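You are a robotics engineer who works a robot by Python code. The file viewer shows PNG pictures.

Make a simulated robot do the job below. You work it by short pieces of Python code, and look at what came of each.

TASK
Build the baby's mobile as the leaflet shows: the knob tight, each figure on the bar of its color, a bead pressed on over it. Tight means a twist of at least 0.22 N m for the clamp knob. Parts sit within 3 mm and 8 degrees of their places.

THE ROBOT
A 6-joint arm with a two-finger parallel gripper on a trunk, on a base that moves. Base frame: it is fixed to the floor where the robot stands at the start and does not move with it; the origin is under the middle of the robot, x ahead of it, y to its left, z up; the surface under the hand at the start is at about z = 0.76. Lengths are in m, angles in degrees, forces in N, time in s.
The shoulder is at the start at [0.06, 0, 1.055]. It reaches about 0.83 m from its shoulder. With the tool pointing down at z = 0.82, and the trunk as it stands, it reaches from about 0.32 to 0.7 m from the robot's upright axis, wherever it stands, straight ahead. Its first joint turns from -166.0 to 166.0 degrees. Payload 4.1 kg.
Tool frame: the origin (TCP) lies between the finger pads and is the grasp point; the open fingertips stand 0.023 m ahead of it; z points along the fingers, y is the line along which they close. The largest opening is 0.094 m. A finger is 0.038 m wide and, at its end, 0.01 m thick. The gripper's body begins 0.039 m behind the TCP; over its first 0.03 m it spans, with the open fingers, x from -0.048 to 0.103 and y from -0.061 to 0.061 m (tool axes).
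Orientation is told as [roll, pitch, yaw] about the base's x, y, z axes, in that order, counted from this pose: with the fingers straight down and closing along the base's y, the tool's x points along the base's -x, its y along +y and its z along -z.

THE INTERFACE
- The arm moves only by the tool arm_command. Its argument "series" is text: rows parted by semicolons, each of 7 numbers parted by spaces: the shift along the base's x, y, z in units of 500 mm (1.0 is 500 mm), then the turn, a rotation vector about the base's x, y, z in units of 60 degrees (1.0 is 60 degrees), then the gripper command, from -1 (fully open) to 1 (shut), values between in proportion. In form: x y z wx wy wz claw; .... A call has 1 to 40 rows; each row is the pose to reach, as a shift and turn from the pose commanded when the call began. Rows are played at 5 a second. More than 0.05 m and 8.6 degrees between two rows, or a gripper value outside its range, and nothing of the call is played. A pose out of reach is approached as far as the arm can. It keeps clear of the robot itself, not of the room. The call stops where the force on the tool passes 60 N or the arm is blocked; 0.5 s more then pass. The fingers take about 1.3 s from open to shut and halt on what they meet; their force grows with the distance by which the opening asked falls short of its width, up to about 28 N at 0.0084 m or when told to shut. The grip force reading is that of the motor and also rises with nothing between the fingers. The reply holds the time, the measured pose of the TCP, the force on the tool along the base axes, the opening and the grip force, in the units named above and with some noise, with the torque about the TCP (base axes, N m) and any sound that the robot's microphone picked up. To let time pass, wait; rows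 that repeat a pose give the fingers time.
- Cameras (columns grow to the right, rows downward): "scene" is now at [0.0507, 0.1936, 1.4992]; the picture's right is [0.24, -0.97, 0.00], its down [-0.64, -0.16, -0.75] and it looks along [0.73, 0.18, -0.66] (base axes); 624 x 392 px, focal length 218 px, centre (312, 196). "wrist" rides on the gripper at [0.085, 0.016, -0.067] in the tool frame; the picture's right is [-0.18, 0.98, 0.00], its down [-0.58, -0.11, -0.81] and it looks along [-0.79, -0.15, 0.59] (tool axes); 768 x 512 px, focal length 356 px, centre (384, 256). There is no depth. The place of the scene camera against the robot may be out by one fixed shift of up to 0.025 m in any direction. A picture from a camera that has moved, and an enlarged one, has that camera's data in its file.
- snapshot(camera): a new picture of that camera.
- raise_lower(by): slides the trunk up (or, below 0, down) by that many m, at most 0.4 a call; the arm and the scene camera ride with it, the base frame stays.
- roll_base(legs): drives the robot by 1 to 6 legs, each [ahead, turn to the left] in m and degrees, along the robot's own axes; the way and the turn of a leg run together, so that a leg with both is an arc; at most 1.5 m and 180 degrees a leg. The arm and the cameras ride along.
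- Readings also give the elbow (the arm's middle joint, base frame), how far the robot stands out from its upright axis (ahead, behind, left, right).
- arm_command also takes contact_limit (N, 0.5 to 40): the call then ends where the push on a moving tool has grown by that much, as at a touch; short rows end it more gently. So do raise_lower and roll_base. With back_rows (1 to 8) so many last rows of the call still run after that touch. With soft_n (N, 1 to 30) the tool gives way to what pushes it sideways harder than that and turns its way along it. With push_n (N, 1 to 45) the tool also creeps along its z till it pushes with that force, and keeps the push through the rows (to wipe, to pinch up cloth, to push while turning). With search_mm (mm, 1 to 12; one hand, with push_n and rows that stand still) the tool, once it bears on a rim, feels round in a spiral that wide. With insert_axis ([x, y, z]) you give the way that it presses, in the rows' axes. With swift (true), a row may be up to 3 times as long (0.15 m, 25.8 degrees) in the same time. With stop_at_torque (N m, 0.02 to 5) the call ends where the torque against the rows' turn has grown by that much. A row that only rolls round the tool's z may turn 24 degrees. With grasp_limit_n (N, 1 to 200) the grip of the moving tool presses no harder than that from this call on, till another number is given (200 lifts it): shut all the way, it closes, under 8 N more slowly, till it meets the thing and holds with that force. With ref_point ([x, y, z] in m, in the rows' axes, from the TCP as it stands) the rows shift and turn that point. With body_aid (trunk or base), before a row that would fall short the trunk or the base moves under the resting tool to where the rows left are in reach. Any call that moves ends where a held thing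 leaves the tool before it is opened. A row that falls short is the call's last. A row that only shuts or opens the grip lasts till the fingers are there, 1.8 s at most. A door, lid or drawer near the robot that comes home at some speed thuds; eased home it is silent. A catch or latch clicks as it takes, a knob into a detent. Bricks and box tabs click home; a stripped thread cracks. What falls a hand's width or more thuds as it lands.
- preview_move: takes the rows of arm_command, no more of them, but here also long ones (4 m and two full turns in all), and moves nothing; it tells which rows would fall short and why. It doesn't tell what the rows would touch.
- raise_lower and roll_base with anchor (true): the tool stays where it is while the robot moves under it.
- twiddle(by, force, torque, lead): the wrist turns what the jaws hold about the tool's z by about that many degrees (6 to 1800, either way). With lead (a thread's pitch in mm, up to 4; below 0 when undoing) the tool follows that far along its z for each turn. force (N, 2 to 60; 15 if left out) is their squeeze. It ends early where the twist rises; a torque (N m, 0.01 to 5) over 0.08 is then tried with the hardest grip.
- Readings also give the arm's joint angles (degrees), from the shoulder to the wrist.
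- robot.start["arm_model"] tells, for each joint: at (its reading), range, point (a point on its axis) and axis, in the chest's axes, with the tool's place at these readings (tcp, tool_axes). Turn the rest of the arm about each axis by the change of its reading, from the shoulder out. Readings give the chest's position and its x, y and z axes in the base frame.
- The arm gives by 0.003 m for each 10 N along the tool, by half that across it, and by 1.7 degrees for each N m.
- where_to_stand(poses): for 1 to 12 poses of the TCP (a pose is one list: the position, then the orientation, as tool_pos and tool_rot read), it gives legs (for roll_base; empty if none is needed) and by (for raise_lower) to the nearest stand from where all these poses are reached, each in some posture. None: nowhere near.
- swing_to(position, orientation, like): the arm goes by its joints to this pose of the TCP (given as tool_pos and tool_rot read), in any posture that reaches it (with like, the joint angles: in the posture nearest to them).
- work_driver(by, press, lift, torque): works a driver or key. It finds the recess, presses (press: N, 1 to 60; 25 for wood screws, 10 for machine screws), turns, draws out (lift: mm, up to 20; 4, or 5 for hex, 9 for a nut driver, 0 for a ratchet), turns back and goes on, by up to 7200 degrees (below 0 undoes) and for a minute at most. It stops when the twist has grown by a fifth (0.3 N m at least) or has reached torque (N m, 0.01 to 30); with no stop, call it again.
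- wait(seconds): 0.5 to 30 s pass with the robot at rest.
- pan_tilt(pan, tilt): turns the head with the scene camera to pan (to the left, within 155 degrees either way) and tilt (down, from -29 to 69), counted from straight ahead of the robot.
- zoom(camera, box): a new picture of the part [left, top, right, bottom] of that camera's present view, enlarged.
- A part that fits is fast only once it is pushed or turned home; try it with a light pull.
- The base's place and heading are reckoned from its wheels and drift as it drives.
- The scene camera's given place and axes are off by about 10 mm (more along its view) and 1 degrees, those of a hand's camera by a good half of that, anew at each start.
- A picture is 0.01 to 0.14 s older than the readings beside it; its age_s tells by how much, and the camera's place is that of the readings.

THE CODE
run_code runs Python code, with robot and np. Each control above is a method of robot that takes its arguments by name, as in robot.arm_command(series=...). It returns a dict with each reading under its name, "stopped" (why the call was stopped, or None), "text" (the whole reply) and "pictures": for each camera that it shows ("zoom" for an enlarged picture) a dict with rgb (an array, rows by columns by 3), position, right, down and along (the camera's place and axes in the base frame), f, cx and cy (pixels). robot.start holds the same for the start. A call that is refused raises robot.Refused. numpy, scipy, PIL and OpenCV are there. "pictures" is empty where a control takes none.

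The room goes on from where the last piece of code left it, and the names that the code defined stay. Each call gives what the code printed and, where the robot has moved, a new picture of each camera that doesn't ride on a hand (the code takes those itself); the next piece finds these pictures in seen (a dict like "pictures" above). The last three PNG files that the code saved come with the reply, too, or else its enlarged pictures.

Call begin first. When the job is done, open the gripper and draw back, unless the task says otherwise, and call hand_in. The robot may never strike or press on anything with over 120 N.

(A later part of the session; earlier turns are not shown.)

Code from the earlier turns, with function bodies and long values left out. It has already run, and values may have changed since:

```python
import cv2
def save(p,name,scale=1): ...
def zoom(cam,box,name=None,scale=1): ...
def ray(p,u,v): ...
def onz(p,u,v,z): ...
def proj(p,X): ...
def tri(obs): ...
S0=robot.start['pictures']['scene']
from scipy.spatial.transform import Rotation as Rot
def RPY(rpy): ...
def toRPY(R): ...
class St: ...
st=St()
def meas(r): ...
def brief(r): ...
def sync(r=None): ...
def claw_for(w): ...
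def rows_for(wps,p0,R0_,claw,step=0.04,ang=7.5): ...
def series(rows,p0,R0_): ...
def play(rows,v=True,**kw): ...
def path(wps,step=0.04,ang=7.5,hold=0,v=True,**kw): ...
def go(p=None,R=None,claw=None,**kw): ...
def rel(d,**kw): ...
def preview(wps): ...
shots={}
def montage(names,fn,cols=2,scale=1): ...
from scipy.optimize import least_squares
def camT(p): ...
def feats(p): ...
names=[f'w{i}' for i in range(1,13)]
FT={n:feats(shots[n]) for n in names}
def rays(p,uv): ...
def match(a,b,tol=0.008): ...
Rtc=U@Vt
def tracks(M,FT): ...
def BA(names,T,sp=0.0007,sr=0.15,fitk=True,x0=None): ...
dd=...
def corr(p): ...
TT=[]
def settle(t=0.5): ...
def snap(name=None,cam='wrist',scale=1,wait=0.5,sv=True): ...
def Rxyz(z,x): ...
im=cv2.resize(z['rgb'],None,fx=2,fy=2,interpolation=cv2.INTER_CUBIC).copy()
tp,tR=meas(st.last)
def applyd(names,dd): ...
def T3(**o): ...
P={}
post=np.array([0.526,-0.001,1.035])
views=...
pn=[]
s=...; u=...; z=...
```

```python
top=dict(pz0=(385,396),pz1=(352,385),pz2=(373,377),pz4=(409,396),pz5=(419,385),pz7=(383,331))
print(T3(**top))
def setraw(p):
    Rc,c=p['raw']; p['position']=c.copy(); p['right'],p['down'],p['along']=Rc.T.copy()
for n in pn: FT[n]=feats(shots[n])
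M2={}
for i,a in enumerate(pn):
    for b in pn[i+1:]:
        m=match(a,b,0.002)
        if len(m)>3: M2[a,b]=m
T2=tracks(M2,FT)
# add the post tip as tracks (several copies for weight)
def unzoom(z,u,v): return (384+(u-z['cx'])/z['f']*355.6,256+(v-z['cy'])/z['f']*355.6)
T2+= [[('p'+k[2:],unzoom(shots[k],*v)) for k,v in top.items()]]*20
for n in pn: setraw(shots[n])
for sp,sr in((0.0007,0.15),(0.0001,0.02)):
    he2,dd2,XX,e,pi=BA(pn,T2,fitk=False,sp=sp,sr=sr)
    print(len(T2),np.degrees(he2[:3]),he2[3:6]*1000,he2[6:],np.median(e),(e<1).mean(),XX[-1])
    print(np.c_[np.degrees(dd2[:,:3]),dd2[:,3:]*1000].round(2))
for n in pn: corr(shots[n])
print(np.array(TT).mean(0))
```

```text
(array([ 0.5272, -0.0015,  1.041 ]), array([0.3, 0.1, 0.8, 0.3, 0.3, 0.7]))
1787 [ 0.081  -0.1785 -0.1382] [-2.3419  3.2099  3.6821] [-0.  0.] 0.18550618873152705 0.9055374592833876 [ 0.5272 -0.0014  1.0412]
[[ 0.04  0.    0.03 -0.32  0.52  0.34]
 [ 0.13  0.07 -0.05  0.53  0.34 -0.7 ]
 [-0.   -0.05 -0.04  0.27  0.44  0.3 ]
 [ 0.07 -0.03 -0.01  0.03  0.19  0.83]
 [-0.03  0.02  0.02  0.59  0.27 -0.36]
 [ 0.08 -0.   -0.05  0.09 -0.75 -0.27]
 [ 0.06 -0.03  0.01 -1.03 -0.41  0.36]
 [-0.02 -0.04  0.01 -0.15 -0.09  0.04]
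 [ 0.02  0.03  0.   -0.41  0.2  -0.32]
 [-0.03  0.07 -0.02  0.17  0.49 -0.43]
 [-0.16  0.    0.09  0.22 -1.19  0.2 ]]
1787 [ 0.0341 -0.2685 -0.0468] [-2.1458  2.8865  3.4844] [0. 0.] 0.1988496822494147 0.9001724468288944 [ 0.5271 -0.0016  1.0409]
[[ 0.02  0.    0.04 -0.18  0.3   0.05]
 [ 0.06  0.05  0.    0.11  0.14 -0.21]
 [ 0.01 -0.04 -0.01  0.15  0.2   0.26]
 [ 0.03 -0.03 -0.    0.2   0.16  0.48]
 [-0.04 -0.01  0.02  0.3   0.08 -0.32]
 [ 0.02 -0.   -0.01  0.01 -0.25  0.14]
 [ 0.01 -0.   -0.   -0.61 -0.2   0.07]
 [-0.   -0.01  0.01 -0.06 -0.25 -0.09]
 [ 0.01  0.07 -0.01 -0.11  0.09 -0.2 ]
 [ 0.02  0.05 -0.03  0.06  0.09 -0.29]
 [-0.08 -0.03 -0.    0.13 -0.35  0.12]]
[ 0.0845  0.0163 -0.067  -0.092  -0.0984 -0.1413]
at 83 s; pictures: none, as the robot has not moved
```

```python
HE=np.r_[np.radians([0.05,-0.2,-0.1]),[-0.0022,0.0031,0.0033],0,0]
for n in shots:
    if n[0] in 'p' : corr(shots[n])
m=np.array(TT).mean(0)
RtcN=Rtc@Rot.from_rotvec(np.radians(m[3:])).as_matrix(); ttcN=m[:3]
RtcT=RtcN@Rot.from_rotvec(HE[:3]).as_matrix(); ttcT=ttcN+RtcN@HE[3:6]
print(ttcT,RtcT.T)
def toolcam(p):
    q=dict(p); q['position']=ttcT; q['right'],q['down'],q['along']=RtcT.T; return q
post=np.array([0.5272,-0.0015,1.0411])
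def onaxis(p,u,v,xy):
    o,d=ray(p,u,v); t=((np.array(xy[:2])-o[:2])@d[:2])/(d[:2]@d[:2]); X=o+t*d
    return X,t
def anchor(p,uv,X):
    # shift camera so that pixel uv sees X
    q=dict(p);o,d=ray(p,*uv); q['position']=o+((X-o)-d*((X-o)@d)); return q
A={k:anchor(shots[k],v,post) for k,v in top.items()}
for k,uv,hw in (('pz0',(381,65),52),('pz7',(404,170),47),('pz1',(420,65),55)):
    X,t=onaxis(A[k],*uv,post); print(k,X,'dia',2*hw*((X-A[k]['position'])@A[k]['along'])/A[k]['f'])
X,t=onaxis(shots['pz10'],399,245,post); print('base top',X,2*47*t/1422)
print(tri([(A['pz0'],390,265),(A['pz4'],1221-768,807-512),(A['pz1'],1087-768,276),(A['pz7'],1161-768,1262-1024)]))
print(tri([(A['pz0'],436,294),(A['pz4'],1219-768,860-512)]))
for k,pts in dict(pz0=[(338,287),(390,265),(436,294)],pz1=[(319,276),(369,252),(419,287)],pz2=[(328,275),(374,243),(430,264)],pz4=[(357,280),(409,264),(453,295)]).items():
    for z in(1.024,1.026):
        Q=np.array([onz(A[k],*uv,z)-post for uv in pts]); print(k,z,np.linalg.norm(Q[:,:2],axis=1)*1000,np.degrees(np.arctan2(Q[:,1],Q[:,0])))
# finger check
c=toolcam(shots['closed']); im=cv2.resize(c['rgb'],None,fx=2,fy=2,interpolation=cv2.INTER_CUBIC).copy()
for X in [(0.019,y,z) for y in(-.01,0,.01) for z in (0.023,0.01,0,-0.01,-0.02)]:
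    q=proj(c,X)*2; cv2.circle(im,(int(q[0]),int(q[1])),2,(255,255,0),-1)
save(im[200:700,500:1100],'a.png',1.5)
```

```text
[ 0.0805  0.0133 -0.0675] [[-0.1861  0.9825  0.0034]
 [-0.5821 -0.1075 -0.806 ]
 [-0.7916 -0.152   0.5919]]
pz0 [ 0.5272 -0.0014  0.9587] dia 0.015787484144024443
pz7 [ 0.5273 -0.0013  0.959 ] dia 0.015841890299647787
pz1 [ 0.5272 -0.0015  0.9579] dia 0.01623015422162155
base top [0.5274 0.0006 0.7897] 0.016263552629309
(array([ 0.5307, -0.0022,  1.0138]), [np.float64(0.0028170276358352587), np.float64(0.005366146974029277), np.float64(0.004388854909102276), np.float64(0.00679594618016127)])
(array([0.5274, 0.0034, 1.0314]), [np.float64(0.005268087119237154), np.float64(0.0052680871192371725)])
pz0 1.024 [6.1689 5.9708 6.4291] [-127.9311  164.6596   98.6952]
pz0 1.026 [6.8576 7.2179 6.8377] [-137.6467  166.0904  109.5414]
pz1 1.024 [6.2692 6.0397 5.9515] [ -68.6218 -133.9515  156.489 ]
pz1 1.026 [6.5754 7.1698 6.6035] [ -79.1564 -135.9035  165.6314]
pz2 1.024 [6.1958 5.8805 6.4266] [  -6.8584  -73.6785 -138.9949]
pz2 1.026 [6.4475 6.9982 7.1433] [ -17.626   -75.8559 -131.1408]
pz4 1.024 [6.5079 6.1233 6.5112] [164.5482 103.9564  36.0468]
pz4 1.026 [7.497  7.4178 6.7236] [156.8692 106.9774  48.2107]
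at 83 s; pictures: a.png
```

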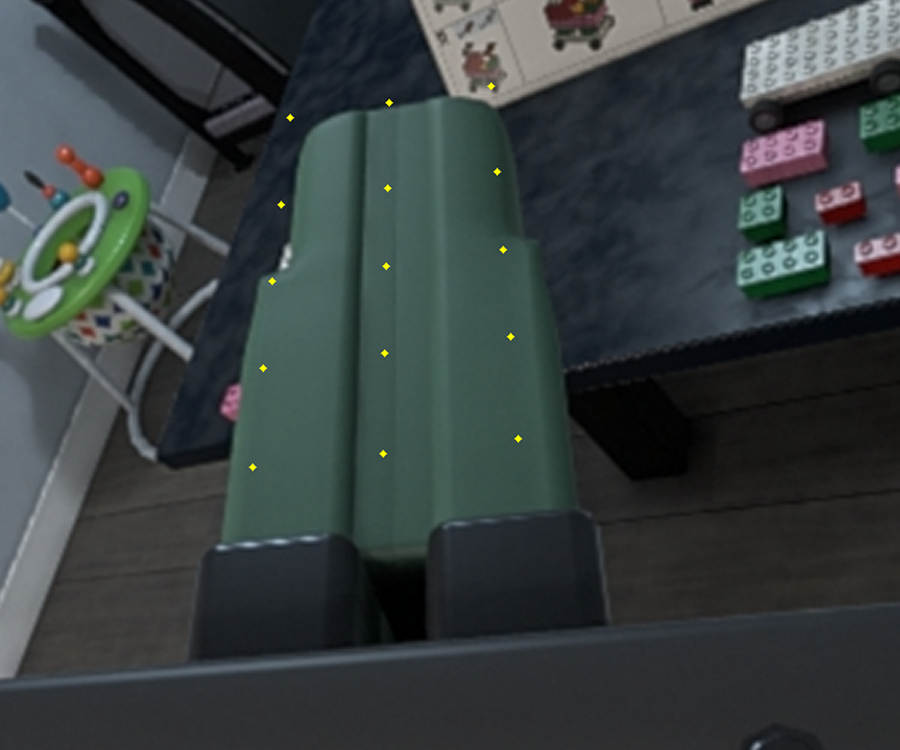

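```python
HE[3]=-0.0026; ttcT=ttcN+RtcN@HE[3:6]
AM=robot.start['arm_model']; JI=[0,1,3,4,5,6]
Aat=np.array(AM['at'])[JI];Apt=np.array(AM['point'])[JI];Aax=np.array(AM['axis'])[JI];Aax/=np.linalg.norm(Aax,axis=1)[:,None];Arng=np.array(AM['range'])[JI]
def fk(q,chest=None):
    cp,cR=chest if chest else (np.array(st.last['chest position']),np.array(st.last['chest axes']).T)
    R=cR.copy();t=cp.copy();pts=[];axs=[]
    for i in range(6):
        pts.append(R@Apt[i]+t);axs.append(R@Aax[i])
        Ri=Rot.from_rotvec(Aax[i]*np.radians(q[i]-Aat[i])).as_matrix()
        t=t+R@(Apt[i]-Ri@Apt[i]);R=R@Ri
    return R@np.array(AM['tcp'])+t,R@np.array(AM['tool_axes']).T,np.array(pts),np.array(axs)
def curq(): return np.array(st.last['joint angles'])[JI]
def ik(p,R,q,chest=None):
    q=np.array(q,float)
    for it in range(60):
        pp,RR,pts,axs=fk(q,chest)
        e=np.r_[p-pp,0.2*Rot.from_matrix(R@RR.T).as_rotvec()]
        if np.linalg.norm(e)<1e-4:break
        J=np.vstack([np.cross(axs,pp-pts).T,0.2*axs.T])
        dq=np.degrees(np.linalg.solve(J.T@J+1e-5*np.eye(6),J.T@e)); dq*=min(1,15/np.abs(dq).max())
        q=np.clip(q+dq,Arng[:,0],Arng[:,1])
    return q,np.linalg.norm(e)
print(fk(curq())[0],st.last['tool_pos'])
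def seg(a,b,n=None):
    a,b=np.array(a,float),np.array(b,float); n=n or int(np.linalg.norm(b-a)/0.005)+2
    return a+np.linspace(0,1,n)[:,None]*(b-a)
print('leaflet',T3(w1=(397,163),w12=(420,225),w11=(346,225)),T3(w2=(453,243),w8=(143,163),w7=(114,131)))
print('rack',T3(w2=(334,84),w3=(86,64)),T3(w2=(729,110),w3=(508,209),w8=(484,267)))
# finer look at the rack and figures from behind, and the green ball
go([0.58,0.17,1.0],[0,25,0],v=False) if False else None
path([([0.44,0.15,1.1],RPY([0,0,0])),([0.60,0.16,0.98],RPY([0,15,10]))]); snap('g1')
go([0.60,0.20,0.96],[0,10,80]); snap('g2')
go([0.60,0.24,0.95],[0,0,150]); snap('g3')
```

```text
[ 0.439  -0.0011  1.0993] [0.4394, -0.0003, 1.0988]
leaflet (array([ 0.6934, -0.0902,  0.7574]), array([1.1, 1.8, 1.2])) (array([0.8737, 0.2909, 0.7564]), array([0.1, 1.6, 1.6]))
rack (array([0.4783, 0.1959, 0.8911]), array([0.9, 0.9])) (array([0.5426, 0.5014, 0.9097]), array([3.7, 2. , 2.2]))
t=85.9 pos=[0.6005, 0.1594, 0.9794] rot=[0.4, 15.1, 9.7] F=[-0.5, 0.4, 0.5] T=[0.01, -0.01, -0.02] w=0.0939 g=0.1 stop=None | joints allow a turn about the tool's z of: [160.0, -170.0]
t=88.8 pos=[0.6005, 0.1991, 0.96] rot=[0.1, 10.1, 80.2] F=[0.4, -0.7, 0.3] T=[-0.02, 0.01, -0.01] w=0.0939 g=0.0 stop=None | joints allow a turn about the tool's z of: [220.0, -110.0]
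t=91.8 pos=[0.5999, 0.24, 0.9507] rot=[0.4, 0.2, 150.0] F=[0.9, 0.7, 0.1] T=[-0.05, 0.0, -0.02] w=0.0939 g=0.0 stop=None | joints allow a turn about the tool's z of: [290.0, -40.0]
at 92 s; pictures: scene, g1.png, g2.png, g3.png
```

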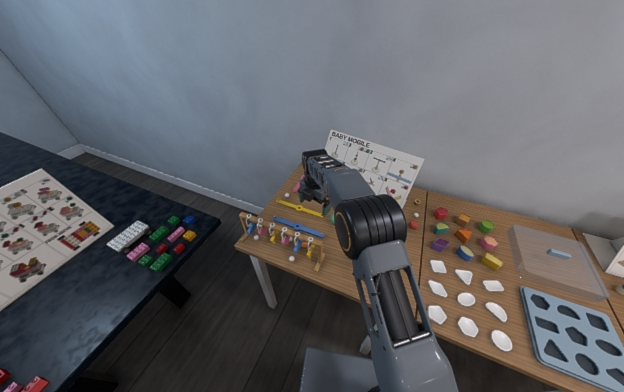

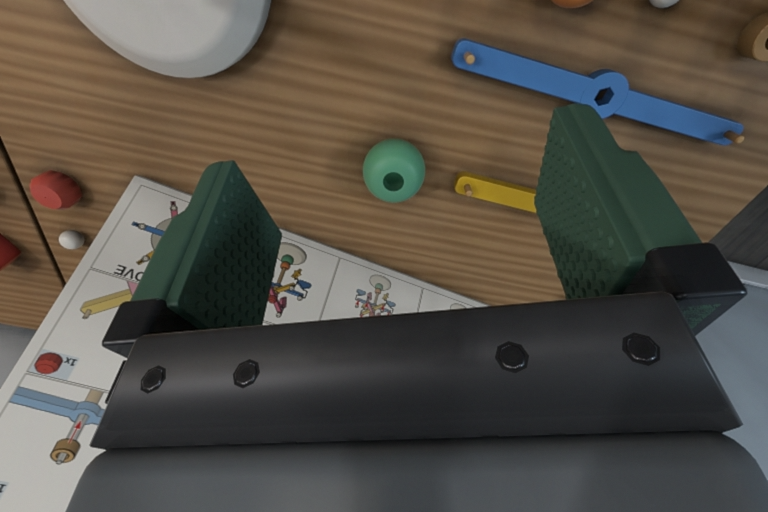

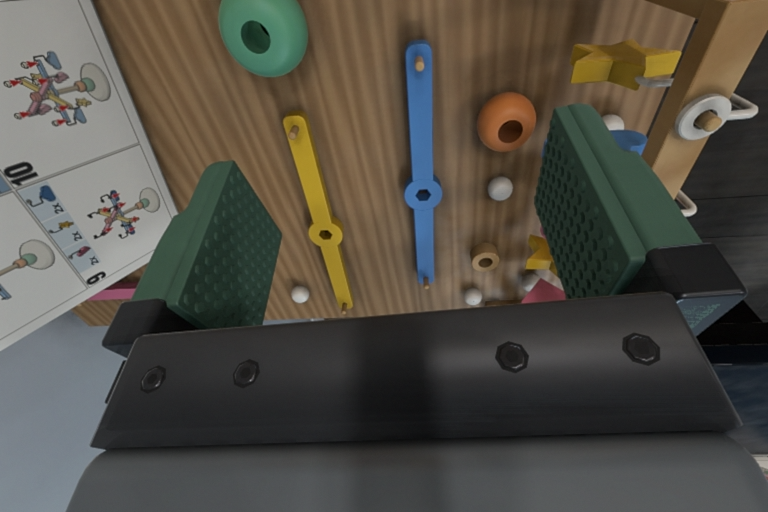

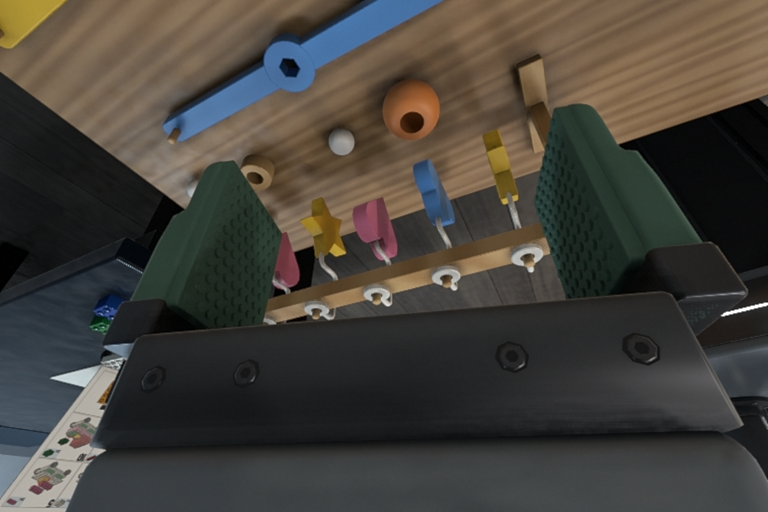

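```python
def hsv(p): return cv2.cvtColor(p['rgb'],cv2.COLOR_RGB2HSV_FULL).astype(float)
def edgepts(p,c,r0,r1,n=72,angs=None,thr=4):
    im=cv2.GaussianBlur(cv2.cvtColor(p['rgb'],cv2.COLOR_RGB2LAB).astype(np.float32),(0,0),0.7); im=im*np.array([0.5,1,1],np.float32)
    out=[]
    for a in (np.radians(angs) if angs is not None else np.linspace(0,2*np.pi,n,endpoint=False)):
        rs=np.arange(r0,r1,0.25); x=c[0]+rs*np.cos(a)-0.5;y=c[1]+rs*np.sin(a)-0.5
        v=cv2.remap(im,x[None].astype(np.float32),y[None].astype(np.float32),cv2.INTER_LINEAR,borderMode=cv2.BORDER_REPLICATE)[0]
        g=np.linalg.norm(v[4:]-v[:-4],axis=1); k=g.argmax()
        if g[k]>thr/2: out.append((x[k+2]+0.5,y[k+2]+0.5))
    return np.array(out)
def fitcone(p,E):
    D=rays(p,E); a=D.mean(0);a/=np.linalg.norm(a)
    e1=np.cross(a,[0.3,0.5,0.8]);e1/=np.linalg.norm(e1);e2=np.cross(a,e1)
    def ax(x): v=a+x[0]*e1+x[1]*e2; return v/np.linalg.norm(v)
    f=lambda x:(np.arccos(np.clip(D@ax(x),-1,1))-x[2])*p['f']
    x=[0,0,np.median(np.arccos(D@a))]
    for s in(2,0.7,0.3): x=least_squares(f,x,loss='cauchy',f_scale=s,x_scale=0.01).x
    return ax(x),x[2],np.mean(np.abs(f(x))<0.7)
def sphere(ns,X,R):
    obs=[];al=[]
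    for n in ns:
        p=shots[n] if isinstance(n,str) else n; c=proj(p,X); r=R/((X-p['position'])@p['along'])*p['f']
        a,alpha,q=fitcone(p,edgepts(p,c,r*0.75,r*1.4)); obs.append((p,*proj(p,p['position']+a))); al.append((alpha,q))
    X,e=tri(obs)
    return X,np.round(np.array(e)*1e3,1),[(round(np.linalg.norm(X-o[0]['position'])*np.sin(a)*1e3,1),round(q,2)) for o,(a,q) in zip(obs,al)]
print(sphere(['g1','p1','w5','w10'],P['green'],0.024))
print(sphere(['g2','g3','p1','w9'],np.array([0.537,0.27,0.778]),0.02))
print(T3(g1=(393,181),g2=(255,36)),T3(g2=(511,131),g3=(412,122)))
pin1=P['rackpin1'];lv=P['rackpin6']-pin1;lv[2]=0;print(np.linalg.norm(lv));lv/=np.linalg.norm(lv);dv=np.array([lv[1],-lv[0],0])
def onplane(p,u,v,X,n):
    o,d=ray(p,u,v);return o+d*((X-o)@n)/(d@n)
def rk(X): return np.array([(X-pin1)@dv,(X-pin1)@lv,X[2]])
for n,uv,l in [('g3',(492,133),0),('g3',(423,163),0.05),('g3',(440,222),0.05),('g3',(512,200),0),('g2',(573,82),0.005),('g2',(572,46),-0.005),('g2',(680,52),-0.005),('g2',(622,88),0.005),('g2',(758,110),0),('g2',(708,121),0),('g2',(640,80),0)]:
    print(n,uv,rk(onplane(shots[n],*uv,pin1+lv*l,lv)))
go([0.56,0.12,0.90],[0,-10,75]) if False else None
```

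```text
(array([0.673 , 0.1553, 0.7813]), array([0.9, 1.3, 3.6, 1.7]), [(np.float64(26.6), np.float64(0.94)), (np.float64(26.6), np.float64(0.86)), (np.float64(22.1), np.float64(0.42)), (np.float64(26.8), np.float64(0.82))])
(array([0.5385, 0.2718, 0.7738]), array([1.2, 0.7, 0.3, 0.3]), [(np.float64(20.9), np.float64(0.83)), (np.float64(21.0), np.float64(0.97)), (np.float64(20.4), np.float64(0.62)), (np.float64(20.9), np.float64(0.89))])
(array([0.6709, 0.1552, 0.806 ]), array([0.4, 0.4])) (array([0.5367, 0.2737, 0.7846]), array([0.9, 0.9]))
0.2501104448292593
g3 (492, 133) [0.056  0.     0.8427]
g3 (423, 163) [0.0277 0.05   0.8099]
g3 (440, 222) [-0.0003  0.05    0.8446]
g3 (512, 200) [0.0485 0.     0.8891]
g2 (573, 82) [0.0269 0.005  0.827 ]
g2 (572, 46) [ 0.0197 -0.005   0.7965]
g2 (680, 52) [-0.0248 -0.005   0.8264]
g2 (622, 88) [0.0074 0.005  0.8419]
g2 (758, 110) [-0.0225 -0.      0.8906]
g2 (708, 121) [-0.0002 -0.      0.8967]
g2 (640, 80) [ 0.0025 -0.      0.8467]
at 92 s; pictures: none, as the robot has not moved
```

```python
def grid(o,a,b,d=0.008):
    a,b=np.array(a,float),np.array(b,float)
    na,nb=int(np.linalg.norm(a)/d)+2,int(np.linalg.norm(b)/d)+2
    return np.array([np.array(o)+a*i+b*j for i in np.linspace(0,1,na) for j in np.linspace(0,1,nb)])
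def cyl(c,r,z0,z1,n=12,d=0.005):
    return np.array([[c[0]+r*np.cos(a),c[1]+r*np.sin(a),z] for a in np.linspace(0,2*np.pi,n,endpoint=False) for z in np.linspace(z0,z1,int((z1-z0)/d)+2)])
def ball(c,r):
    v=np.random.RandomState(0).randn(150,3);return np.array(c)+r*v/np.linalg.norm(v,axis=1)[:,None]
Z=np.array([0,0,1.])
def RK(d,l,z): return np.r_[(pin1+dv*d+lv*l)[:2],z]
OB={}
OB['post']=np.vstack([cyl(post,0.008,0.79,0.959),cyl(post,0.0067,0.959,1.027),cyl(post,0.004,1.027,1.041)])
OB['foot']=np.vstack([cyl(post,r,0.78,0.79,48) for r in(0.02,0.04,0.06,0.075)])
OB['rack']=np.vstack([grid(RK(d,-0.045,0.875),lv*0.34,Z*0.014,0.005) for d in(-0.008,0.008)]+[grid(RK(d,l,0.76),lv*0.012,Z*0.125,0.005) for d in(-0.008,0.008) for l in(-0.045,0.283)]+[grid(RK(-0.04,l,0.768),lv*0.012,dv*0.08,0.005) for l in(-0.045,0.283)]+[cyl(RK(0,0.05*i,0),0.003,0.885,0.898) for i in range(6)])
for i in range(6): OB[f'fig{i+1}']=np.vstack([grid(RK(-0.029,0.05*i+s,0.797 if i in(0,3) else 0.805),dv*0.058,Z*(0.047 if i in(0,3) else 0.04),0.005) for s in(-0.006,0.006)]+[seg(RK(-0.024,0.05*i,0.855),RK(-0.024,0.05*i,0.893)),cyl(RK(0,0.05*i,0),0.011,0.888,0.892)])
print('leaflet top',T3(w5=(1,355),w3=(103,414)) if 0 else onplane(S0,346,148,np.array([0.87,0.29,0.76]),np.array([0.857,-0.405,-0.32])))
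LA,LB=np.array([0.6934,-0.0902,0.76]),np.array([0.8737,0.2909,0.76]); ln=np.array([0.904,-0.428,0])
OB['leaflet']=np.vstack([grid(LA,LB-LA,ln*0.12+Z*0.29),grid(LA+ln*0.12,LB-LA,Z*0.29),seg(LA,LA+ln*0.17)])
OB['green']=ball([0.6725,0.1555,0.784],0.0265);OB['orange']=ball([0.5378,0.2712,0.778],0.021)
for k in('b1','b2','b3','b4','b5','b6'):OB[k]=ball(np.r_[P[k][:2],0.769],0.011)
OB['sp1']=cyl(P['sp1'],0.013,0.76,0.777);OB['knob']=cyl(P['knob'],0.018,0.76,0.785);OB['sp2']=cyl([0.8485,-0.2163],0.013,0.76,0.777)
def barpts(c,az,L,z0):
    a=np.array([np.cos(np.radians(az)),np.sin(np.radians(az)),0]);n=np.array([-a[1],a[0],0]);c=np.r_[c[:2],z0]
    return np.vstack([grid(c-a*(L+0.008)-n*0.008+Z*h,a*2*(L+0.008),n*0.016,0.005) for h in(0,0.012)]+[cyl(c,0.017,z0,z0+0.012)]+[cyl(c+s*a*L,0.003,z0+0.012,z0+0.026,4) for s in(-1,1)])
OB['blue']=barpts(P['blue'],76,0.11,0.76);OB['yellow']=barpts(P['yellow'],82,0.11,0.76);OB['pink']=barpts(P['pink'],-15,0.11,0.76)
def boxes(w):
    B={}
    for s,n in((1,'+'),(-1,'-')):
        B['tip'+n]=((0,s*(w/2+0.005),0.013),(0.019,0.005,0.010)); B['fin'+n]=((0,s*(w/2+0.007),-0.018),(0.0195,0.007,0.021))
    B['body']=((0,0,-0.064),(0.027,0.058,0.027));B['motor']=((-0.037,0,-0.068),(0.011,0.035,0.02));B['cam']=((0.095,0.016,-0.077),(0.018,0.017,0.016));B['stalk']=((0.06,0.01,-0.095),(0.03,0.01,0.013))
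    return B
def dbox(Q,c,h):
    d=np.abs(Q-c)-h; return np.linalg.norm(np.maximum(d,0),axis=1)+np.minimum(d.max(1),0)
def dseg(Q,a,b):
    t=np.clip((Q-a)@(b-a)/((b-a)@(b-a)),0,1); return np.linalg.norm(Q-a-t[:,None]*(b-a),axis=1)
def clear(p,R,w,q=None,skip=(),chest=None):
    out={}
    caps={'wrist':(p-R[:,2]*0.125,p-R[:,2]*0.177,0.04)}
    if q is not None:
        _,_,pts,axs=fk(q,chest); caps.update(j6=(pts[4]-axs[4]*0.025,pts[4]+axs[4]*0.025,0.043),fore=(pts[3],pts[4],0.05),fore0=(pts[2],pts[3],0.065),up=(pts[1],pts[2],0.065))
    B=boxes(w)
    for k,Q in OB.items():
        if k in skip: continue
        Qt=(Q-p)@R
        c=[(dbox(Qt,np.array(cc),np.array(h)).min(),n) for n,(cc,h) in B.items()]+[(dseg(Q,a,b).min()-r,n) for n,(a,b,r) in caps.items()]
        out[k]=min(c)
    out['table']=min([((p+R@np.array(cc))[2]-np.abs(R[2])@np.array(h)-0.76,n) for n,(cc,h) in B.items()]+[(min(a[2],b[2])-r-0.76,n) for n,(a,b,r) in caps.items()])
    return out
def check(wps,w=None,skip=(),q=None,start=None,chest=None,show=0.02):
    q=curq() if q is None else q; p0,R0_=start or (st.p,st.R); w=st.last['width'] if w is None else w
    for wp in wps:
        rows=rows_for([wp],p0,R0_,0,0.015,4); best={};em=0;jump=0
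        for p,R,_ in rows:
            q1,e=ik(p,R,q,chest);em=max(em,e);jump=max(jump,np.abs(q1-q).max());q=q1
            for k,v in clear(p,R,w,q,skip,chest).items(): best[k]=min(best.get(k,(9,'')),v)
        print(np.round(wp[0],3),'q',q.round(0),'err %.4f jump %.0f'%(em,jump),{k:(round(float(v[0])*1e3),v[1]) for k,v in sorted(best.items(),key=lambda x:x[1]) if v[0]<show})
        p0,R0_=np.array(wp[0],float),wp[1]
    return q
def side(phi,th): return RPY([0,th,phi+180])
G=np.array([0.6725,0.1555,0.784]); off=np.array([-0.004,0,0.010])
for phi in (25,30):
    Rg=side(phi,63); pg=G-Rg@off
    Rp=side(45,63)
    wps=[([0.58,0.2,1.1],RPY([0,0,150])),([0.58,0.2,1.1],RPY([0,0,0])),([0.58,0.2,1.1],RPY([0,0,-90])),([0.64,0.18,1.1],side(80,63)),([0.66,0.16,1.1],side(phi,63)),(pg+Z*0.1,Rg),(pg,Rg)]
    q=check(wps,w=0.075)
    check([(pg+Z*0.3,Rg),(post+Z*0.04-Rp@off,Rp),(np.r_[post[:2],0.815]-Rp@off,Rp)],w=0.053,q=q,start=(pg,Rg),skip=('green',))
```

```text
leaflet top [0.9453 0.2544 1.0069]
[0.58 0.2  1.1 ] q [ -21.   37.   59.    0.   83. -129.] err 0.0000 jump 2 {}
[0.58 0.2  1.1 ] q [-21.  37.  59.   0.  83.  21.] err 0.0000 jump 4 {}
[0.58 0.2  1.1 ] q [-21.  37.  59.   0.  83. 111.] err 0.0000 jump 4 {}
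[0.64 0.18 1.1 ] q [-3. 40. 72. 68. 70. 75.] err 0.0000 jump 5 {}
[0.66 0.16 1.1 ] q [-12.  24.  97. 107.  12.  67.] err 0.0000 jump 7 {}
[0.666 0.153 0.892] q [-11.  48.  99. 155.  32.  15.] err 0.0000 jump 9 {'post': (18, 'j6')}
[0.666 0.153 0.792] q [-11.  63.  92. 159.  39.  10.] err 0.0000 jump 2 {'table': (5, 'tip+'), 'green': (11, 'tip+'), 'post': (15, 'j6'), 'blue': (19, 'body')}
[0.666 0.153 1.092] q [-11.  25.  97. 108.  14.  65.] err 0.0000 jump 8 {'post': (16, 'j6'), 'table': (20, 'tip+')}
[ 0.522 -0.007  1.089] q [ 19.   9. 120.  83.  53.  59.] err 0.0000 jump 3 {}
[ 0.522 -0.007  0.823] q [ 19.  50. 117. 110.  58.  13.] err 0.0000 jump 3 {'post': (3, 'cam'), 'foot': (7, 'tip+')}
[0.58 0.2  1.1 ] q [ -21.   37.   59.    0.   83. -129.] err 0.0000 jump 2 {}
[0.58 0.2  1.1 ] q [-21.  37.  59.   0.  83.  21.] err 0.0000 jump 4 {}
[0.58 0.2  1.1 ] q [-21.  37.  59.   0.  83. 111.] err 0.0000 jump 4 {}
[0.64 0.18 1.1 ] q [-3. 40. 72. 68. 70. 75.] err 0.0000 jump 5 {}
[0.66 0.16 1.1 ] q [-10.  25.  96.  98.  18.  73.] err 0.0000 jump 4 {}
[0.666 0.152 0.892] q [ -9.  49.  98. 144.  33.  22.] err 0.0000 jump 7 {'post': (10, 'j6')}
[0.666 0.152 0.792] q [ -9.  64.  90. 150.  40.  14.] err 0.0000 jump 2 {'table': (5, 'tip+'), 'post': (7, 'j6'), 'green': (11, 'tip+')}
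[0.666 0.152 1.092] q [-9. 26. 96. 99. 19. 71.] err 0.0000 jump 6 {'post': (7, 'j6'), 'table': (20, 'tip+')}
[ 0.522 -0.007  1.089] q [ 19.   9. 120.  83.  53.  59.] err 0.0000 jump 3 {}
[ 0.522 -0.007  0.823] q [ 19.  50. 117. 110.  58.  13.] err 0.0000 jump 3 {'post': (3, 'cam'), 'foot': (7, 'tip+')}
at 92 s; pictures: none, as the robot has not moved
```

```python
Rg=side(24,64); pg=G-Rg@off
wps=[([0.58,0.2,1.1],RPY([0,0,150])),([0.58,0.2,1.1],RPY([0,0,0])),([0.58,0.2,1.1],RPY([0,0,-90])),([0.64,0.18,1.1],side(80,64)),([0.66,0.16,1.1],side(24,64),claw_for(0.075))]
path(wps); print(st.last['joint angles'],st.last['chest position'])
check([(pg+Z*0.06,Rg),(pg,Rg)],w=0.075)
go(pg+Z*0.2,Rg); print(st.last['joint angles'],st.last['chest position'])
go(pg+Z*0.05,Rg,contact_limit=6); print(st.last['joint angles'],st.last['chest position'])
s=snap('a')
```

```text
t=103.8 pos=[0.6583, 0.16, 1.0997] rot=[0.9, 64.0, -155.5] F=[-0.5, -0.2, 0.3] T=[-0.03, 0.01, 0.02] w=0.0747 g=0.0 stop=None | joints allow a turn about the tool's z of: [120.0, -230.0]
[-12.0, 23.6, 0.0, 98.4, 117.6, 11.8, 56.4] [-0.0004, -0.0003, 1.0538]
[0.666 0.153 0.852] q [-11.  54.  97. 160.  36.  11.] err 0.0000 jump 7 {'post': (17, 'j6')}
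[0.666 0.153 0.792] q [-11.  64.  92. 161.  40.   8.] err 0.0000 jump 2 {'table': (5, 'tip+'), 'green': (11, 'tip+'), 'post': (17, 'j6'), 'blue': (18, 'body')}
t=104.8 pos=[0.6686, 0.1513, 0.9939] rot=[1.0, 64.2, -155.4] F=[-0.5, 0.5, 0.7] T=[0.0, -0.01, -0.03] w=0.0747 g=0.2 stop=None | joints allow a turn about the tool's z of: [150.0, -190.0]
[-10.7, 35.2, 0.0, 100.8, 148.6, 22.7, 23.2] [-0.0005, -0.0003, 1.0539]
t=111.3 pos=[0.6622, 0.151, 0.8462] rot=[0.9, 64.1, -155.3] F=[-0.5, 0.3, -0.4] T=[-0.02, -0.01, -0.03] w=0.0747 g=0.0 stop=None | joints allow a turn about the tool's z of: [160.0, -180.0]
[-10.8, 54.8, 0.0, 97.5, 160.8, 37.4, 9.4] [-0.0003, -0.0003, 1.0538]
at 112 s; pictures: scene, a.png
```

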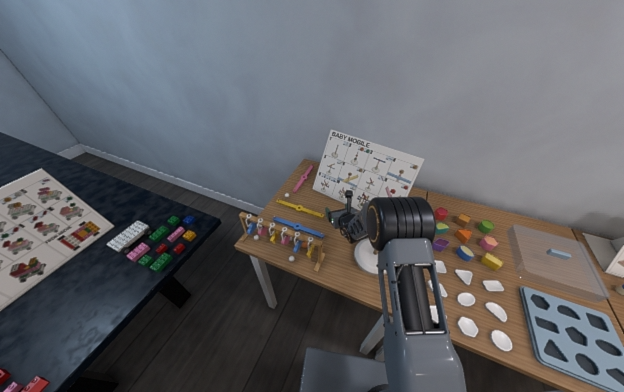

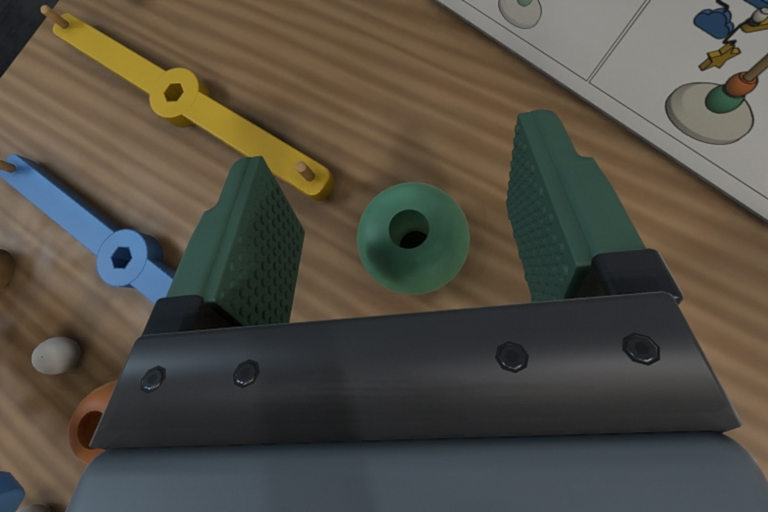

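```python
def toolpose(s):
    # mean of the tool reading and the pose that the camera's reading implies
    Rc,c=s['raw']; R2=Rc@RtcN.T; p2=c-R2@ttcN
    R=Rot.from_matrix([R2,s['tR']]).mean().as_matrix()
    return (p2+s['tp'])/2,R
def err(s):
    p,R=toolpose(s); return np.r_[(p-s['cp'])*1e3,np.degrees(Rot.from_matrix(R@s['cR'].T).as_rotvec())].round(2)
print(err(s))
for t in(1,2): print(err(snap(wait=t)))
print(sphere([shots['a'],'g1'],G,0.0265))
for d in([0.002,0,0],[0.002,0,0],[0,0.002,0],[0,0,-0.002],[0,0,0]):
    rel(d,v=False); s=snap(); print(d,err(s),toolpose(s)[0])
```

```text
[-3.47 -0.68  4.6  -0.34 -0.3  -0.16]
[-3.47 -0.73  4.6  -0.34 -0.3  -0.16]
[-3.47 -0.73  4.6  -0.34 -0.3  -0.16]
(array([0.6759, 0.1559, 0.7784]), array([0.9, 0.9]), [(np.float64(27.3), np.float64(0.79)), (np.float64(26.9), np.float64(1.0))])
[0.002, 0, 0] [-2.45 -0.43  2.46 -0.28 -0.29 -0.14] [0.6654 0.1521 0.8444]
[0.002, 0, 0] [-2.47  0.6   0.51 -0.3  -0.28 -0.1 ] [0.6674 0.1532 0.8425]
[0, 0.002, 0] [-1.3  -1.42 -0.01 -0.31 -0.21 -0.11] [0.6686 0.1531 0.842 ]
[0, 0, -0.002] [-0.69 -0.11  1.01 -0.31 -0.28 -0.08] [0.6692 0.1544 0.841 ]
[0, 0, 0] [-0.69 -0.11  1.01 -0.31 -0.28 -0.08] [0.6692 0.1544 0.841 ]
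at 120 s; pictures: scene
```

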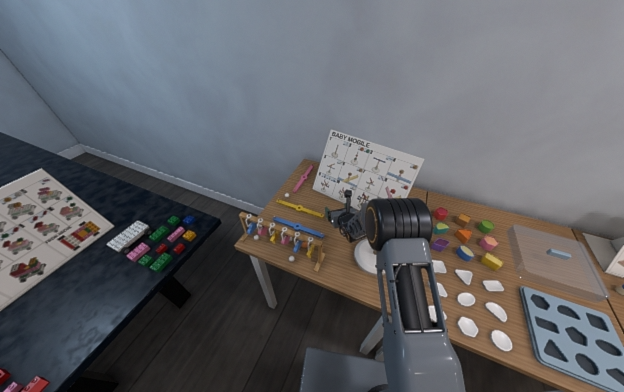

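```python
def ball1(p,X,R):
    for it in range(3):
        c=proj(p,X); r=R/((X-p['position'])@p['along'])*p['f']
        k=(0.7,1.35) if it==0 else (0.85,1.2)
        a,alpha,q=fitcone(p,edgepts(p,c,r*k[0],r*k[1])); X=p['position']+a*R/np.sin(alpha)
    return X,a,alpha,q
s=snap(); X,a,alpha,q=ball1(s,G,0.0265); print(X,q)
X1,a1,al1,q1=ball1(shots['g1'],G,0.0265);print(X1,q1)
X1,a1,al1,q1=ball1(shots['a'],G,0.0265);print(X1,q1)
p0=st.p.copy()
for d in([0,0,0.02],[0.02,0,0],[0,0.015,0],[-0.0,0,0.02]):
    for step in(0.04,0.004):
        go(p0+d,v=False); e1=err(snap(wait=0.5))
        go(p0,step=step,v=False); s=snap(); print(d,step,e1[:3],err(s)[:3],ball1(toolcam(s),Rg.T@(G-p0),0.0265)[0]*1e3)
```

```text
[0.6753 0.1561 0.7834] 0.8194444444444444
[0.6733 0.1552 0.7828] 1.0
[0.6754 0.1559 0.7837] 0.9583333333333334
[0, 0, 0.02] 0.04 [0.17 1.08 0.76] [-0.86  0.91  2.13] [-51.2959   2.6061  30.5942]
[0, 0, 0.02] 0.004 [-0.56  2.03  2.  ] [ 0.82 -0.16  1.59] [-51.3413   1.0693  29.5837]
[0.02, 0, 0] 0.04 [ 0.33 -0.14  0.15] [ 0.33 -0.74  1.82] [-50.4675   0.6006  30.2887]
[0.02, 0, 0] 0.004 [ 1.03 -1.18  0.65] [1.53 0.58 0.34] [-50.5064   1.2695  28.8982]
[0, 0.015, 0] 0.04 [-0.31  1.6  -0.21] [-0.99  0.15  0.54] [-49.8289   1.8403  30.5369]
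[0, 0.015, 0] 0.004 [ 0.1  -1.06 -0.02] [ 0.17 -0.32  0.49] [-50.0998   0.9083  29.4266]
[-0.0, 0, 0.02] 0.04 [-0.   -1.13  1.69] [ 0.53 -0.86  1.29] [-51.0712   0.0681  29.4887]
[-0.0, 0, 0.02] 0.004 [-0.19 -0.79  0.1 ] [-0.   -0.13 -0.36] [-48.5708   0.8348  29.7119]
at 140 s; pictures: scene
```

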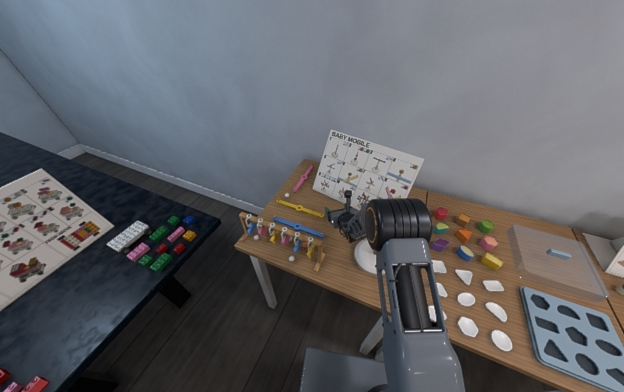

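```python
G=np.array([0.6754,0.156,0.7836]); pg=G-Rg@off
go(pg+Z*0.012,step=0.008); s=snap('a')
Xt,a,al,q=ball1(toolcam(s),Rg.T@(G-st.p),0.0265); print(Xt*1e3,q,'move',Rg@(Xt-off)*1e3,err(s))
```

```text
t=141.8 pos=[0.6696, 0.1518, 0.8028] rot=[1.0, 64.2, -155.3] F=[0.1, -0.1, 0.2] T=[0.03, 0.02, -0.03] w=0.0747 g=0.0 stop=None | joints allow a turn about the tool's z of: [160.0, -180.0]
[-16.7501   0.4423  14.1726] 0.8055555555555556 move [ -1.5001  -1.152  -13.2889] [ 0.63 -0.26 -0.82 -0.33 -0.3  -0.12]
at 142 s; pictures: scene, a.png
```

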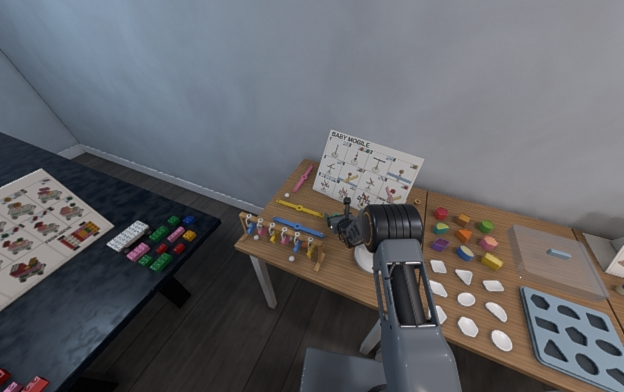

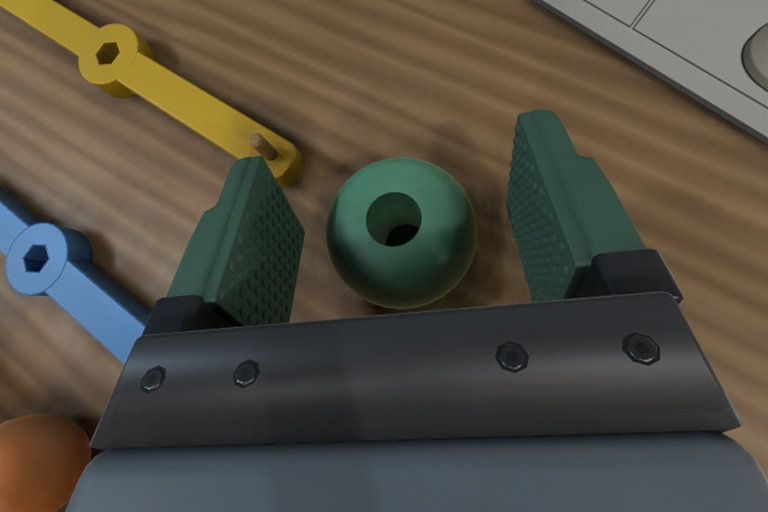

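```python
rel([-0.001,-0.0007,-0.011],step=0.004)
s=snap(); Xt,a,al,q=ball1(toolcam(s),off,0.0265); print(Xt*1e3,q)
go(claw=claw_for(0.06),hold=1)
go(claw=1,grasp_limit_n=12,hold=3)
rel([0,0,0.03],step=0.01)
s=snap('a'); Xt,a,al,q=ball1(toolcam(s),off,0.0265); print(Xt*1e3,q)
z=zoom('wrist',[280,150,520,310],'b.png'); print({k:z[k] for k in('f','cx','cy')})
```

```text
t=143.1 pos=[0.6674, 0.1523, 0.7937] rot=[0.9, 64.2, -155.3] F=[-0.6, 0.0, -0.6] T=[0.0, -0.01, 0.03] w=0.0747 g=0.0 stop=None | joints allow a turn about the tool's z of: [160.0, -180.0]
[-6.8875  1.0204 10.972 ] 0.8888888888888888
t=144.6 pos=[0.6675, 0.1519, 0.7935] rot=[0.4, 64.2, -155.8] F=[-0.6, 1.2, 0.4] T=[0.01, -0.01, 0.0] w=0.0599 g=0.0 stop=None | mean force: [0.09, 0.31, -0.02] / joints allow a turn about the tool's z of: [160.0, -180.0]
t=146.4 pos=[0.6675, 0.1521, 0.7934] rot=[0.4, 64.2, -155.8] F=[0.2, 0.3, 0.0] T=[-0.01, -0.01, -0.02] w=0.0525 g=10.5 stop=None | mean force: [-0.26, 0.1, -0.06] / joints allow a turn about the tool's z of: [160.0, -180.0]
t=147.5 pos=[0.6681, 0.1541, 0.8209] rot=[0.3, 64.1, -155.9] F=[0.2, -0.3, -1.3] T=[-0.01, -0.02, -0.02] w=0.0525 g=10.6 stop=None | joints allow a turn about the tool's z of: [160.0, -180.0]
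[-7.0568  0.5235 11.3729] 0.6111111111111112
{'f': 1138.0, 'cx': 332.8, 'cy': 339.2}
at 148 s; pictures: scene, a.png, b.png
```

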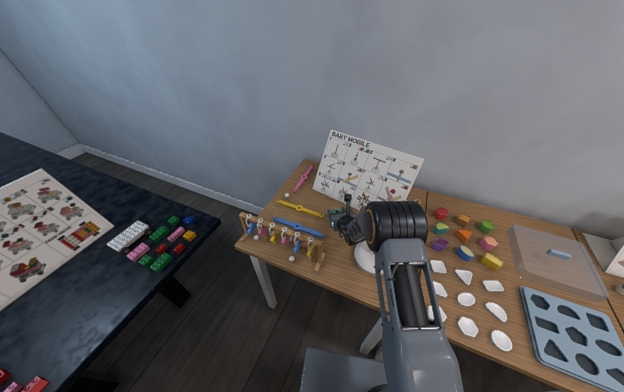

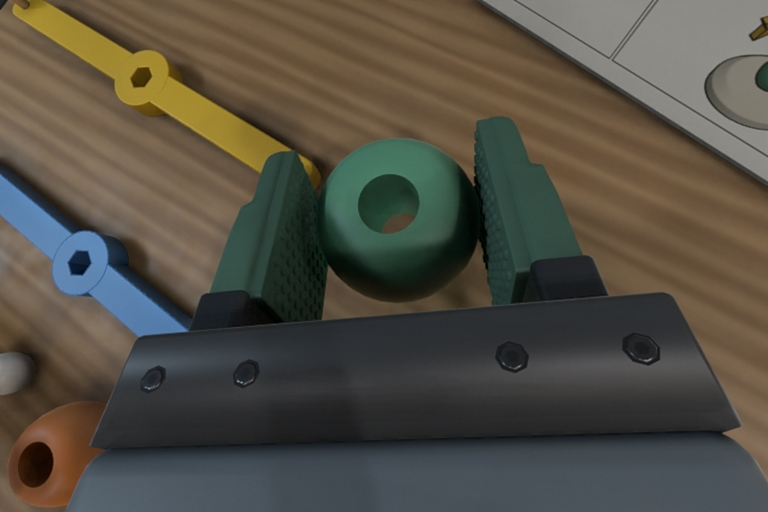

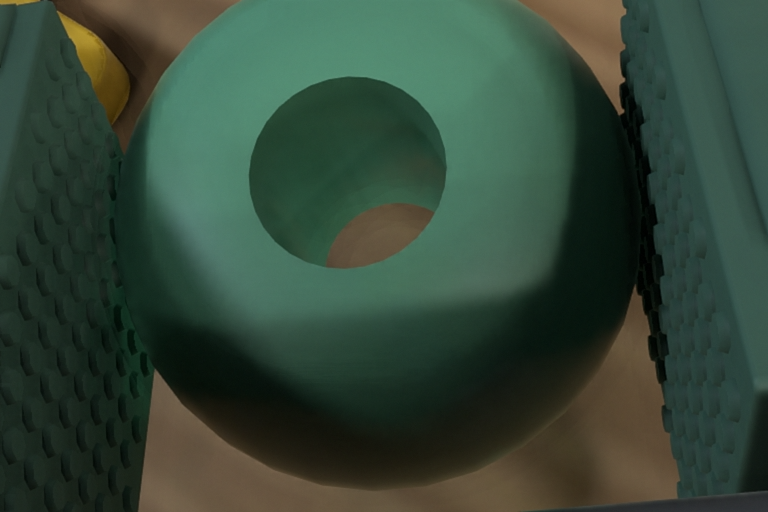

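```python
def circ_on_plane(p,E,X0,n):
    # edge pixels -> circle on the plane through X0 with normal n
    D=rays(p,E);o=np.array(p['position']);Q=o+D*(((X0-o)@n)/(D@n))[:,None]
    e1=np.cross(n,[0.3,0.9,0.1]);e1/=np.linalg.norm(e1);e2=np.cross(n,e1)
    xy=np.c_[(Q-X0)@e1,(Q-X0)@e2]*1e3
    A=np.c_[2*xy,np.ones(len(xy))];x=np.linalg.lstsq(A,(xy**2).sum(1),rcond=None)[0];x=[x[0],x[1],np.sqrt(abs(x[2]+x[0]**2+x[1]**2))]
    f=lambda x:np.linalg.norm(xy-x[:2],axis=1)-x[2]
    for s_ in(0.5,0.15,0.07): x=least_squares(f,x,loss='cauchy',f_scale=s_).x
    return X0+(x[0]*e1+x[1]*e2)/1e3,x[2]/1e3,np.mean(np.abs(f(x))<0.2)
zt=toolcam(z); up=Rg.T@Z
E=edgepts(zt,(348,172),85,110)
Ct,rt,q=circ_on_plane(zt,E,Xt+up*0.023,up); print('top',Rg@(Ct-Xt)*1e3,rt,q)
E=edgepts(zt,(396,270),55,85,angs=np.linspace(-170,-65,30))
Cb,rb,q=circ_on_plane(zt,E,Xt-up*0.023,up); print('bot',Rg@(Cb-Xt)*1e3,rb,q)
Bt=Xt.copy()
Rp=side(45,64)
wps=[(np.r_[st.p[:2],1.10],Rg),(post+Z*0.06-Rp@Bt,Rp)]
check(wps+[(np.r_[post[:2],0.815]-Rp@Bt,Rp)],skip=('green',))
path(wps,step=0.025)
go(post+Z*0.032-Rp@Bt,step=0.01)
s=snap('a');z=zoom('wrist',[280,150,520,310],'b.png');print(err(s))
```

```text
top [-0.8731 -0.9226 23.    ] 0.008352258274139863 1.0
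bot [  0.6584   0.7755 -23.    ] 0.008909635101069817 1.0
[0.668 0.152 1.1  ] q [-11.  25.  96. 111.  13.  62.] err 0.0000 jump 8 {'post': (17, 'j6')}
[ 0.522 -0.006  1.112] q [ 19.   7. 119.  82.  55.  63.] err 0.0000 jump 3 {}
[ 0.522 -0.006  0.826] q [ 19.  50. 118. 110.  59.  13.] err 0.0000 jump 3 {'post': (5, 'cam'), 'foot': (10, 'tip-')}
t=152.6 pos=[0.5219, -0.0071, 1.1125] rot=[0.3, 64.0, -134.8] F=[0.0, -0.2, -0.6] T=[-0.02, -0.01, -0.01] w=0.0527 g=10.9 stop=None | joints allow a turn about the tool's z of: [110.0, -230.0]
t=153.5 pos=[0.5225, -0.007, 1.0825] rot=[0.3, 64.0, -134.8] F=[-0.3, -0.2, -0.7] T=[-0.03, 0.01, 0.0] w=0.0527 g=11.0 stop=None | joints allow a turn about the tool's z of: [110.0, -220.0]
[ 0.65 -0.74 -0.84 -0.08 -0.2  -0.2 ]
at 154 s; pictures: scene, a.png, b.png
```

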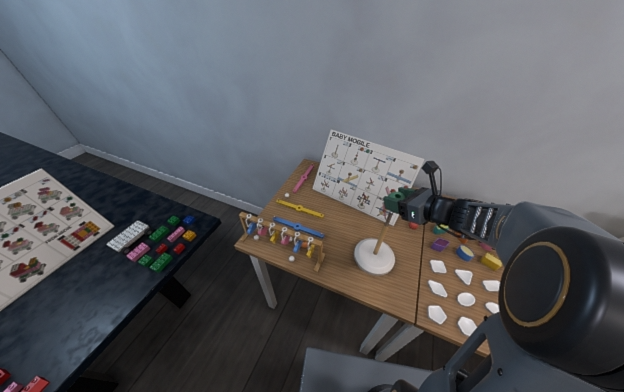

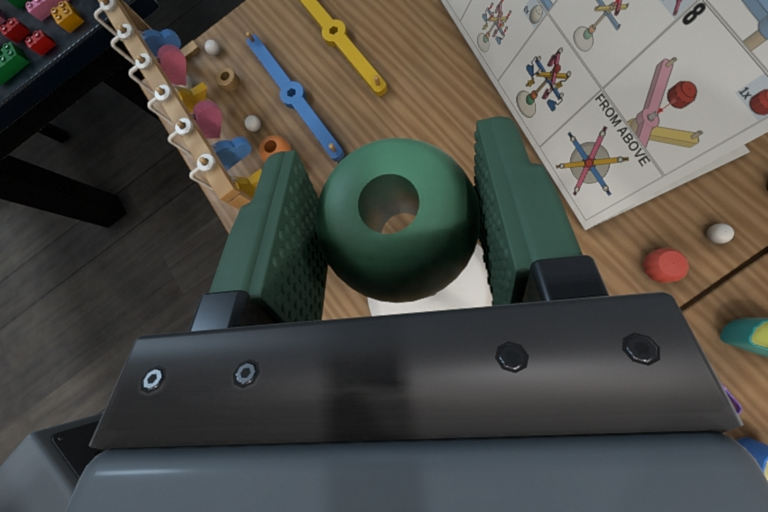

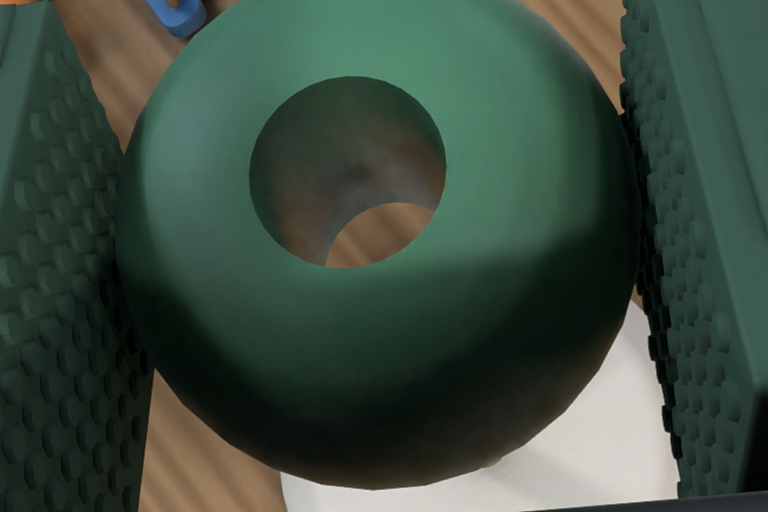

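```python
def down(dz,n=1,cl=3,**kw):
    for i in range(n):
        r=rel([0,0,-dz],contact_limit=cl,v=False,**kw); pm,_=meas(r)
        print(pm,'err',((pm-st.p)*1e3).round(1),r['contact_force'],r['wrist_torque'],r['width'],r['stopped'])
        if r['stopped']: print(brief(r)); return False
    return True
down(0.01,3)
s=snap('a');z=zoom('wrist',[280,150,520,310],'b.png');print(err(s))
```

```text
[ 0.522  -0.0062  1.0732] err [ 0.2 -0.  -1.2] [0.6, -1.0, -0.3] [0.02, 0.01, 0.03] 0.0527 None
[ 0.522  -0.0062  1.0637] err [ 0.2 -0.  -0.7] [0.0, -0.4, -0.8] [0.0, 0.01, -0.03] 0.0527 None
[ 0.5228 -0.0059  1.0545] err [1.  0.3 0.1] [-0.4, 0.2, -0.9] [0.03, 0.02, -0.02] 0.0527 None
[ 0.95  0.93 -0.24 -0.06 -0.19 -0.15]
at 157 s; pictures: scene, a.png, b.png
```

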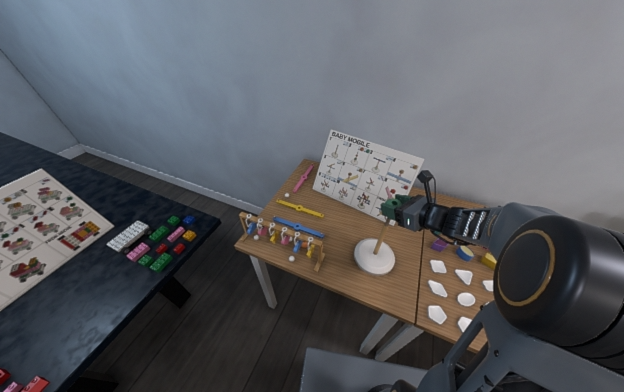

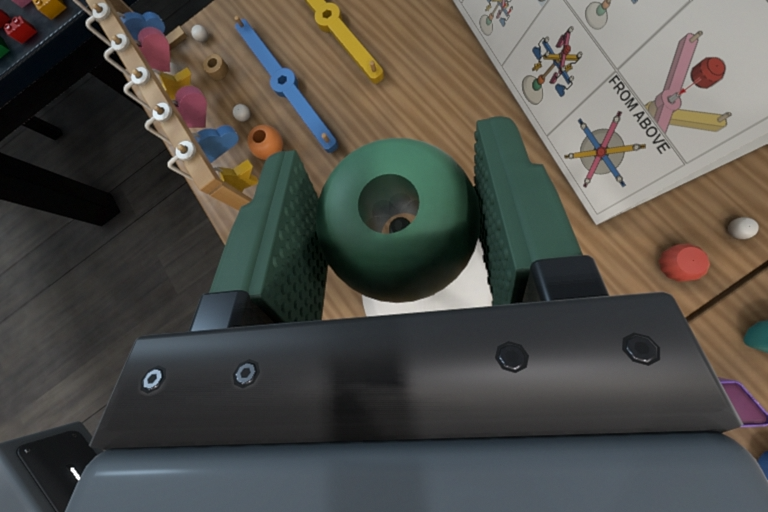

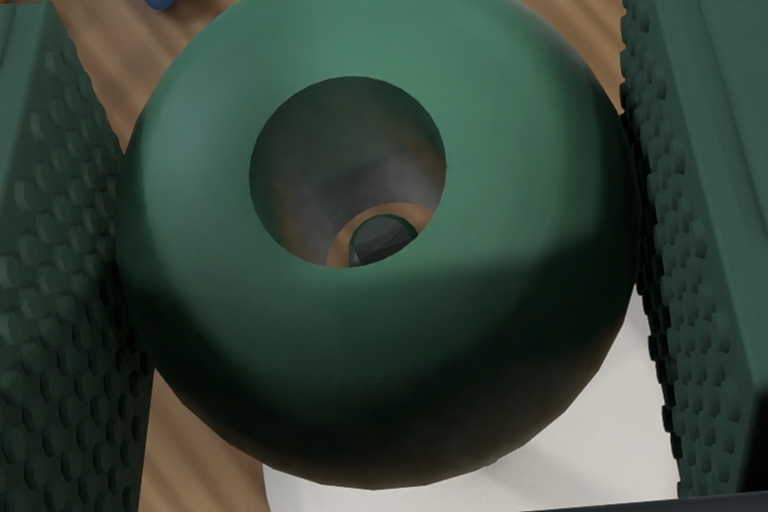

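```python
down(0.012,2)
s=snap('a');z=zoom('wrist',[280,150,520,310],'b.png');print(err(s))
```

```text
[ 0.5222 -0.0054  1.0445] err [0.4 0.8 2.1] [-0.7, 0.3, -0.1] [-0.03, -0.02, -0.02] 0.0527 None
[ 0.5223 -0.0061  1.0318] err [0.5 0.1 1.4] [-0.5, -0.5, -0.6] [-0.01, -0.03, -0.01] 0.0527 None
[ 0.23  0.29  1.57 -0.05 -0.19 -0.12]
at 159 s; pictures: scene, a.png, b.png
```

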